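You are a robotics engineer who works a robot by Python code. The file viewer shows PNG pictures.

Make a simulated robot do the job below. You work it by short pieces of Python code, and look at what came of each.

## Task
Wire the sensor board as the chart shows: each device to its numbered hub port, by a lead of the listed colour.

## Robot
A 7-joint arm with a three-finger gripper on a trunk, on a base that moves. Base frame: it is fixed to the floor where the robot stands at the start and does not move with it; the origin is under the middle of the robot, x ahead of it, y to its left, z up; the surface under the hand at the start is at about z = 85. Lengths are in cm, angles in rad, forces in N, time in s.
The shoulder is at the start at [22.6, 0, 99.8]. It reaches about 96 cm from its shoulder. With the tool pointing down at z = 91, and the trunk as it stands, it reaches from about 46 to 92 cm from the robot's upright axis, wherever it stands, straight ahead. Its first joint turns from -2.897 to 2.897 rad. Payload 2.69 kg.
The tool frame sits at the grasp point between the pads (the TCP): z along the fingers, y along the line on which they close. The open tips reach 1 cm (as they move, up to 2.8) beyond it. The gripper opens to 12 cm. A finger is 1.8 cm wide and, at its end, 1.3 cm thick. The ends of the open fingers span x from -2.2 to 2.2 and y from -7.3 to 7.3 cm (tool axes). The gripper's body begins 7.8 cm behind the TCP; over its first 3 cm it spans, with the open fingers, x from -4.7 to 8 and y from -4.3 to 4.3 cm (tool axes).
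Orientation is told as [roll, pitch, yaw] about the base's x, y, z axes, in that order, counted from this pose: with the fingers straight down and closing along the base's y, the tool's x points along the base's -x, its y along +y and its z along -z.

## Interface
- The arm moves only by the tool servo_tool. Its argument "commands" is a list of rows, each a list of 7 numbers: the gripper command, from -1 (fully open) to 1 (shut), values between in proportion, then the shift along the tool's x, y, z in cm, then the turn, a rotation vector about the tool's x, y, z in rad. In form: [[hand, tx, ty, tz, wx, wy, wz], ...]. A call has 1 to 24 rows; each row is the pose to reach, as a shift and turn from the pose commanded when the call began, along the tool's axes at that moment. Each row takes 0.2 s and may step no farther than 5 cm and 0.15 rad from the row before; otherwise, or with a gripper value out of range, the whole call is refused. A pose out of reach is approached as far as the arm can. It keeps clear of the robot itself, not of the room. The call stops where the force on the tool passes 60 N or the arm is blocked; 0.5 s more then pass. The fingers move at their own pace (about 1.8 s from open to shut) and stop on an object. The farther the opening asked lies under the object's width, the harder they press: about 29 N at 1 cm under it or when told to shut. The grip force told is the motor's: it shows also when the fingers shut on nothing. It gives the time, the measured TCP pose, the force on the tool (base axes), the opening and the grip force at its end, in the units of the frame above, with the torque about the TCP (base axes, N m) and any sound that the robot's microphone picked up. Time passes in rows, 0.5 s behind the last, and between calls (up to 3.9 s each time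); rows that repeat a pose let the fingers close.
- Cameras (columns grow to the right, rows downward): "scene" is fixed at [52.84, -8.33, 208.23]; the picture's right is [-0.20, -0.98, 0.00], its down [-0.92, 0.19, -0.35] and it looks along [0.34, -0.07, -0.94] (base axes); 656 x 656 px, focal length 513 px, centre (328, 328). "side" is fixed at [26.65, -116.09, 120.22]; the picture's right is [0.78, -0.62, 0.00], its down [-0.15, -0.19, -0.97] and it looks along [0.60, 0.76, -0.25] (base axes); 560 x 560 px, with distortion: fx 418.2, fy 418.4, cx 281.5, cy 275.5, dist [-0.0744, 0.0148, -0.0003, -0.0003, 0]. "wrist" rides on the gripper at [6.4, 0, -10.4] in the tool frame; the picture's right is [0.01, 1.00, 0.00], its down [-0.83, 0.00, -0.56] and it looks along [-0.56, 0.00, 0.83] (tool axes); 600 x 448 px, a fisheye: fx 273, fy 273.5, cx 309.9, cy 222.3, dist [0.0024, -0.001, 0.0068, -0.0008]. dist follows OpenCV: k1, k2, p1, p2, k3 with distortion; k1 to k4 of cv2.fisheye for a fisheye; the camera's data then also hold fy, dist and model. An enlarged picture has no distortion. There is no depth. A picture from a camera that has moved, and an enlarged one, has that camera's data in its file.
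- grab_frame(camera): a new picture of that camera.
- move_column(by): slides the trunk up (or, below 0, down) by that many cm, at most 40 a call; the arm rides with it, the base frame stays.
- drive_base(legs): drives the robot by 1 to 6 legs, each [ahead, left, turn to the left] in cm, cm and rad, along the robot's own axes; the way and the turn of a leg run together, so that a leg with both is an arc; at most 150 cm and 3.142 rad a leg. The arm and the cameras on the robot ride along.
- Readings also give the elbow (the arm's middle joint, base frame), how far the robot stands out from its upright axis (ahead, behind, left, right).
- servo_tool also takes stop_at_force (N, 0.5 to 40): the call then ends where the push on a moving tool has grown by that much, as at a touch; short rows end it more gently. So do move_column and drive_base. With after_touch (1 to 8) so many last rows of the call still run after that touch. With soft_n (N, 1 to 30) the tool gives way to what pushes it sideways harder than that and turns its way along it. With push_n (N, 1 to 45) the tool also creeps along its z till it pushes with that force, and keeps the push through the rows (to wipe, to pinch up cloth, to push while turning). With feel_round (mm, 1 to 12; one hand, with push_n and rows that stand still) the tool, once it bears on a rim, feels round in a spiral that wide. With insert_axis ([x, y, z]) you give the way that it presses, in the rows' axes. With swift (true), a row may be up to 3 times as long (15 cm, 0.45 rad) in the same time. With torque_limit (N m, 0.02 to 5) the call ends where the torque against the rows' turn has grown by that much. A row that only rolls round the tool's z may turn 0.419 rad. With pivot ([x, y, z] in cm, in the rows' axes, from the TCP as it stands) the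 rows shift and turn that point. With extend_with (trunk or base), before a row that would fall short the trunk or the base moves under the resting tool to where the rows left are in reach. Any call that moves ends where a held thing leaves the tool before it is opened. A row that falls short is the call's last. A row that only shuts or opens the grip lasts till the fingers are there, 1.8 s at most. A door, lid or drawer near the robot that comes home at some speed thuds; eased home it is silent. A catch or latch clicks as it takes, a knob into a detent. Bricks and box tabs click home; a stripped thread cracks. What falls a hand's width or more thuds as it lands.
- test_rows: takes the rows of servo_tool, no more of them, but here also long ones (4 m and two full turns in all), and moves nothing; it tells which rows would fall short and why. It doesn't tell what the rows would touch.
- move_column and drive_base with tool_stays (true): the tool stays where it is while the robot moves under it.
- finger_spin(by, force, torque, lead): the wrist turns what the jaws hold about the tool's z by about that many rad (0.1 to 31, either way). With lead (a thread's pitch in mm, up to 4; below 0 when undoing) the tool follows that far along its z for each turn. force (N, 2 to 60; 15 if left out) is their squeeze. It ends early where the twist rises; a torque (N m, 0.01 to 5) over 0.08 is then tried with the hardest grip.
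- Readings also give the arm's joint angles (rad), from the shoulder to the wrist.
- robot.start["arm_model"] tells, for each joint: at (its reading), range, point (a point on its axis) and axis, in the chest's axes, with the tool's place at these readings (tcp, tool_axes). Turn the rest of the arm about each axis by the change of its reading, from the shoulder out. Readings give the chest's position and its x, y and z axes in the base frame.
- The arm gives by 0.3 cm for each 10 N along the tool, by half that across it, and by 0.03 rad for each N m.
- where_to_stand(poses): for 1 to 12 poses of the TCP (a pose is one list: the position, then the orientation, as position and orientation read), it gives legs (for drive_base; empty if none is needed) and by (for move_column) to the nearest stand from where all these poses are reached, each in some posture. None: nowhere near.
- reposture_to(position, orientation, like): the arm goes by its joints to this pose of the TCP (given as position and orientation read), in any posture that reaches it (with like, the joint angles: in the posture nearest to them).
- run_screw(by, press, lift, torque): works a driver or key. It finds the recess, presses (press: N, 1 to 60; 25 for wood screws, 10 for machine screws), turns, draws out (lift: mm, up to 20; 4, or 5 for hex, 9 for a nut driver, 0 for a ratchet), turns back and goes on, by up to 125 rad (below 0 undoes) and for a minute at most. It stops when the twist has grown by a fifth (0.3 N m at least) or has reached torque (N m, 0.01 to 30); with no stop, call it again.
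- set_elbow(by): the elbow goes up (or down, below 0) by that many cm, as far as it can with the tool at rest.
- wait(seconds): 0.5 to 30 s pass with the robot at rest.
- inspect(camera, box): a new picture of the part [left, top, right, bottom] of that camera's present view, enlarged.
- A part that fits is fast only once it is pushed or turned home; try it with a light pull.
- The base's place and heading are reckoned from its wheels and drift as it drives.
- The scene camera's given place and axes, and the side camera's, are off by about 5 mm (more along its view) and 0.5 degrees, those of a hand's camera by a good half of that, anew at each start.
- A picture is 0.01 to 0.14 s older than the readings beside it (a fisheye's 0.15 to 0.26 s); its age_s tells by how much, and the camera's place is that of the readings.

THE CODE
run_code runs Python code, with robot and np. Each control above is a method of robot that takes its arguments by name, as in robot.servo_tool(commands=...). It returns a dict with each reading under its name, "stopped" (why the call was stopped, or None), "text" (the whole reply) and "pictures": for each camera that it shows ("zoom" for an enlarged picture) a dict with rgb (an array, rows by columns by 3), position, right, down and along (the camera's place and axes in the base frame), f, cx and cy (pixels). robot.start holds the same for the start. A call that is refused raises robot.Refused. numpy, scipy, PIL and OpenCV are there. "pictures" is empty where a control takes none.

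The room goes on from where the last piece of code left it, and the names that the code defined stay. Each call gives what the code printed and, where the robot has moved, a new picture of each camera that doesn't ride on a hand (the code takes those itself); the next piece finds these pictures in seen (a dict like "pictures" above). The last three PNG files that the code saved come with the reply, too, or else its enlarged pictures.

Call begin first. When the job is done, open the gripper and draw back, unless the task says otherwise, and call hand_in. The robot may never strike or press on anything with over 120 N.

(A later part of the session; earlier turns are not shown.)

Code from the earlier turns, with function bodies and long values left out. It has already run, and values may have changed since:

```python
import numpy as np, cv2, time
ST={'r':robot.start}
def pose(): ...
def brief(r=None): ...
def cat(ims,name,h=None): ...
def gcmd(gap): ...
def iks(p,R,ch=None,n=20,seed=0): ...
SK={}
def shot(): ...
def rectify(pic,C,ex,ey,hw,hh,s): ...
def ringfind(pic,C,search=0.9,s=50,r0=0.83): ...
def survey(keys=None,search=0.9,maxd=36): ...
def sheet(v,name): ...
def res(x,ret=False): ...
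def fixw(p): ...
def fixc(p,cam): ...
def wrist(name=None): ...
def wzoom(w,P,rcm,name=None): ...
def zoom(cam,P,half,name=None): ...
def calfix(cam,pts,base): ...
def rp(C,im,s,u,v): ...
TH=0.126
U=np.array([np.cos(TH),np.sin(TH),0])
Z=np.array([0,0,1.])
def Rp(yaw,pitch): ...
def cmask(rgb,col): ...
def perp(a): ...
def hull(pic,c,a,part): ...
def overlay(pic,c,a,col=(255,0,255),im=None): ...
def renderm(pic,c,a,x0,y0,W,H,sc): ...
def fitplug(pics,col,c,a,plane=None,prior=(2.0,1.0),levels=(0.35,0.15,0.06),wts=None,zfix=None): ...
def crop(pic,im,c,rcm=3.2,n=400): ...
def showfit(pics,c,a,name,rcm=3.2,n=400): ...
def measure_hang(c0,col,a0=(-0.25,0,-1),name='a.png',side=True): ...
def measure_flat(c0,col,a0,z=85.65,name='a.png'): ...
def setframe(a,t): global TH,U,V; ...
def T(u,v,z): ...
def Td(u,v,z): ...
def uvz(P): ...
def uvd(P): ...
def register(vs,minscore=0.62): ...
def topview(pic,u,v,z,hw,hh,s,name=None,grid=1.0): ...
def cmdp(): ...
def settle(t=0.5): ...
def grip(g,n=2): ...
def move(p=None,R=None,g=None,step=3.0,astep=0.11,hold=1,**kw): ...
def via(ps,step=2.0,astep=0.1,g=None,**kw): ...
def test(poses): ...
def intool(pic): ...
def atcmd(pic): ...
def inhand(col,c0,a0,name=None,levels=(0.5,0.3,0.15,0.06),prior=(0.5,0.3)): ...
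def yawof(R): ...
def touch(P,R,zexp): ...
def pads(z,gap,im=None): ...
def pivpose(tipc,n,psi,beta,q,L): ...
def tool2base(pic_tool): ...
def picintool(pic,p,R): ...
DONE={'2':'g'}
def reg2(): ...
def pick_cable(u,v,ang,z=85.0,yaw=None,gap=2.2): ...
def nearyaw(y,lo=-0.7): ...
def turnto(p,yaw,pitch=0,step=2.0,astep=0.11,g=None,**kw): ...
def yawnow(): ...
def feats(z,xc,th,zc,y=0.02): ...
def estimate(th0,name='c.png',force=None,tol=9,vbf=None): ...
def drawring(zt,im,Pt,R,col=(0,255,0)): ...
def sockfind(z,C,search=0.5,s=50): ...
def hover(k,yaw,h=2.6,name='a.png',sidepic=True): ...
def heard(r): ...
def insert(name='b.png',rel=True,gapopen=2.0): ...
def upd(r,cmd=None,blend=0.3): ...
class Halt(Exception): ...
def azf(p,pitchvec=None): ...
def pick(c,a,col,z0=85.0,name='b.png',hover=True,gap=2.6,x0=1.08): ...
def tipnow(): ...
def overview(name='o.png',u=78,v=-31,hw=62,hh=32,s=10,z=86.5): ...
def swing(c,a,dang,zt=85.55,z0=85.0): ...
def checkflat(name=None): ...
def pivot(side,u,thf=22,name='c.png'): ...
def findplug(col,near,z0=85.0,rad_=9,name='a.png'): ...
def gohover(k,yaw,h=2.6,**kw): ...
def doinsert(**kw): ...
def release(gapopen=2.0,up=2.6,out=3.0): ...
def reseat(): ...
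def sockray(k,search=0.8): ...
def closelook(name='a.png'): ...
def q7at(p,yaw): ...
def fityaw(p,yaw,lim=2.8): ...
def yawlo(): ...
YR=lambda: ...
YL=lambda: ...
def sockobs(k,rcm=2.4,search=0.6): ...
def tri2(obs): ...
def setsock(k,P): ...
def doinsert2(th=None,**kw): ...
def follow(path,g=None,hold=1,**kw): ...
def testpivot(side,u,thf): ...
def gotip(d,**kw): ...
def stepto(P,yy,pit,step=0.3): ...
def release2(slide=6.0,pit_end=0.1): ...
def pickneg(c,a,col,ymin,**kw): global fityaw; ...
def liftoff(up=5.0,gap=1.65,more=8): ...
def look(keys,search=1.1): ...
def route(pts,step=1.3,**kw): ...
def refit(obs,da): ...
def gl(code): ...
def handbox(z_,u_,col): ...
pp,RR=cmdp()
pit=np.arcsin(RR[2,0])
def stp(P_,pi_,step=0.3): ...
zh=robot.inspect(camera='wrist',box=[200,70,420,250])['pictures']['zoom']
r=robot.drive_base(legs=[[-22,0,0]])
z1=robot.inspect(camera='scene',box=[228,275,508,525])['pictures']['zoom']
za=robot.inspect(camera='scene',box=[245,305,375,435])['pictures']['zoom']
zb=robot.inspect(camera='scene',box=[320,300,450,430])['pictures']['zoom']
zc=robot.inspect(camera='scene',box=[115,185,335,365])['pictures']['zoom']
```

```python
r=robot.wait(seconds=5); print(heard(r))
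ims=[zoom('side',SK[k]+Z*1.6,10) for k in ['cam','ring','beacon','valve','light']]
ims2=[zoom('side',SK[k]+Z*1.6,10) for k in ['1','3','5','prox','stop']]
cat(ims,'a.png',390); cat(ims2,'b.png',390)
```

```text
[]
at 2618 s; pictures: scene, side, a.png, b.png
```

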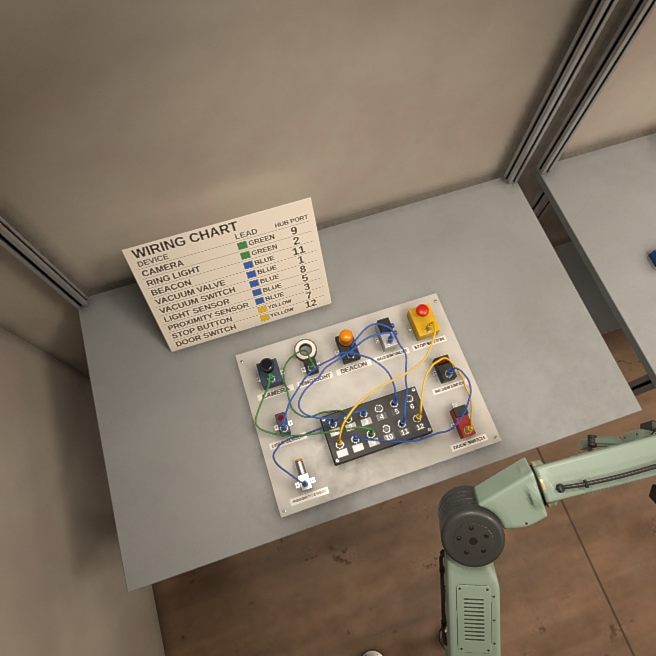

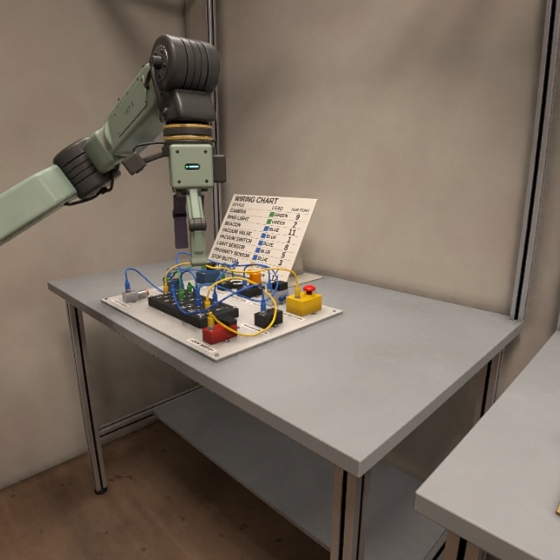

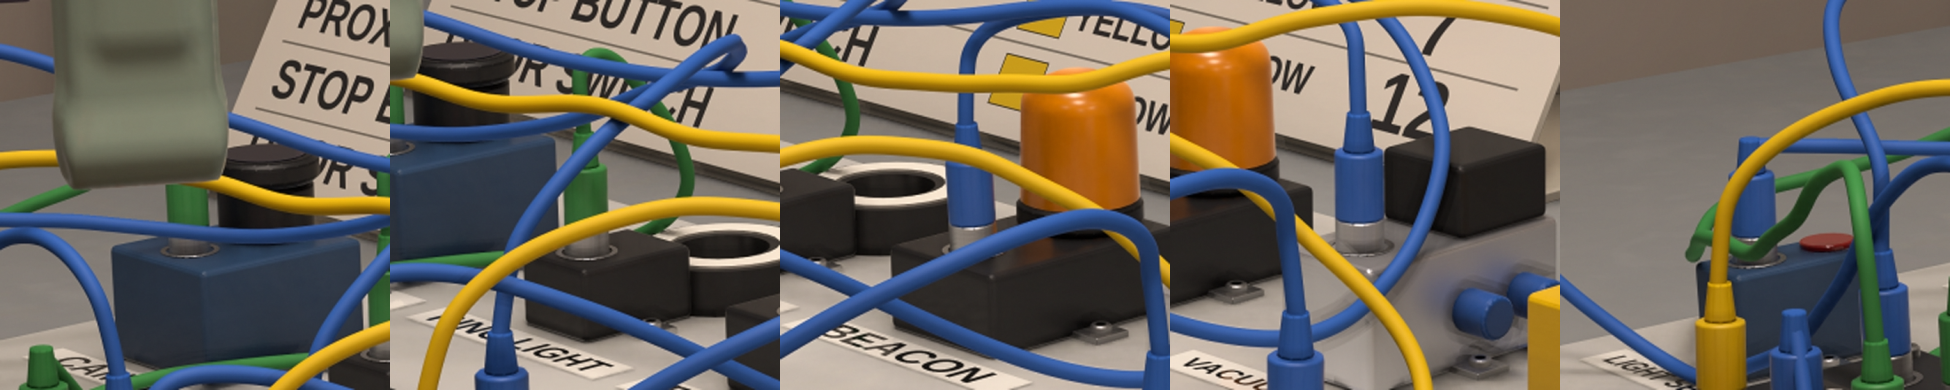

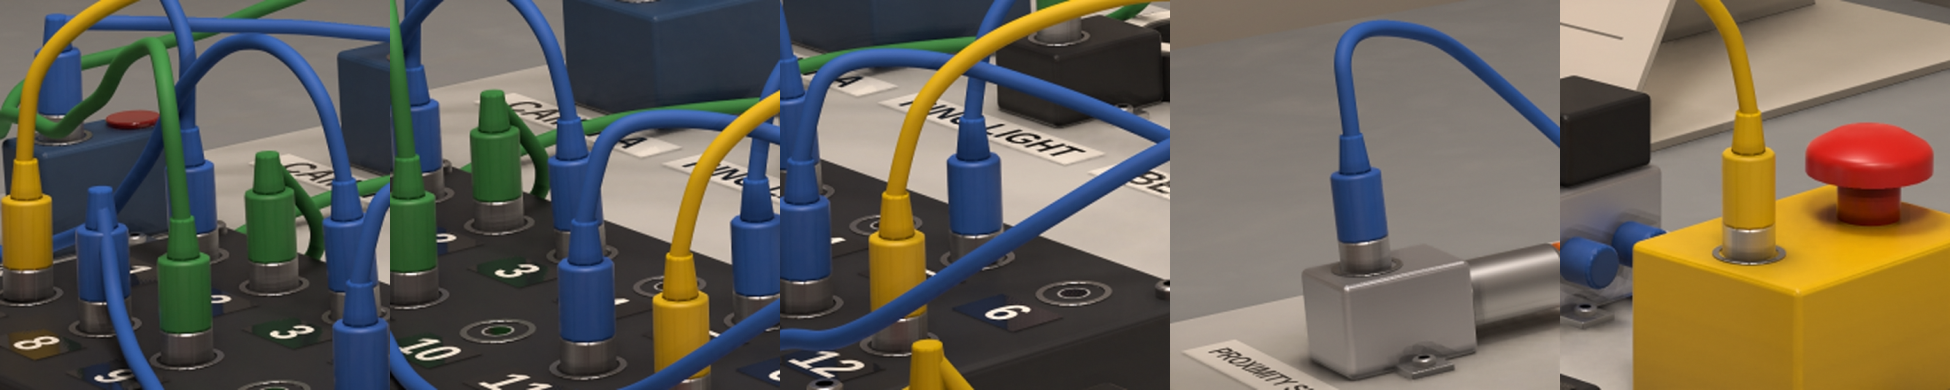

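Request:
hand_in()

```text
Handed in.
```

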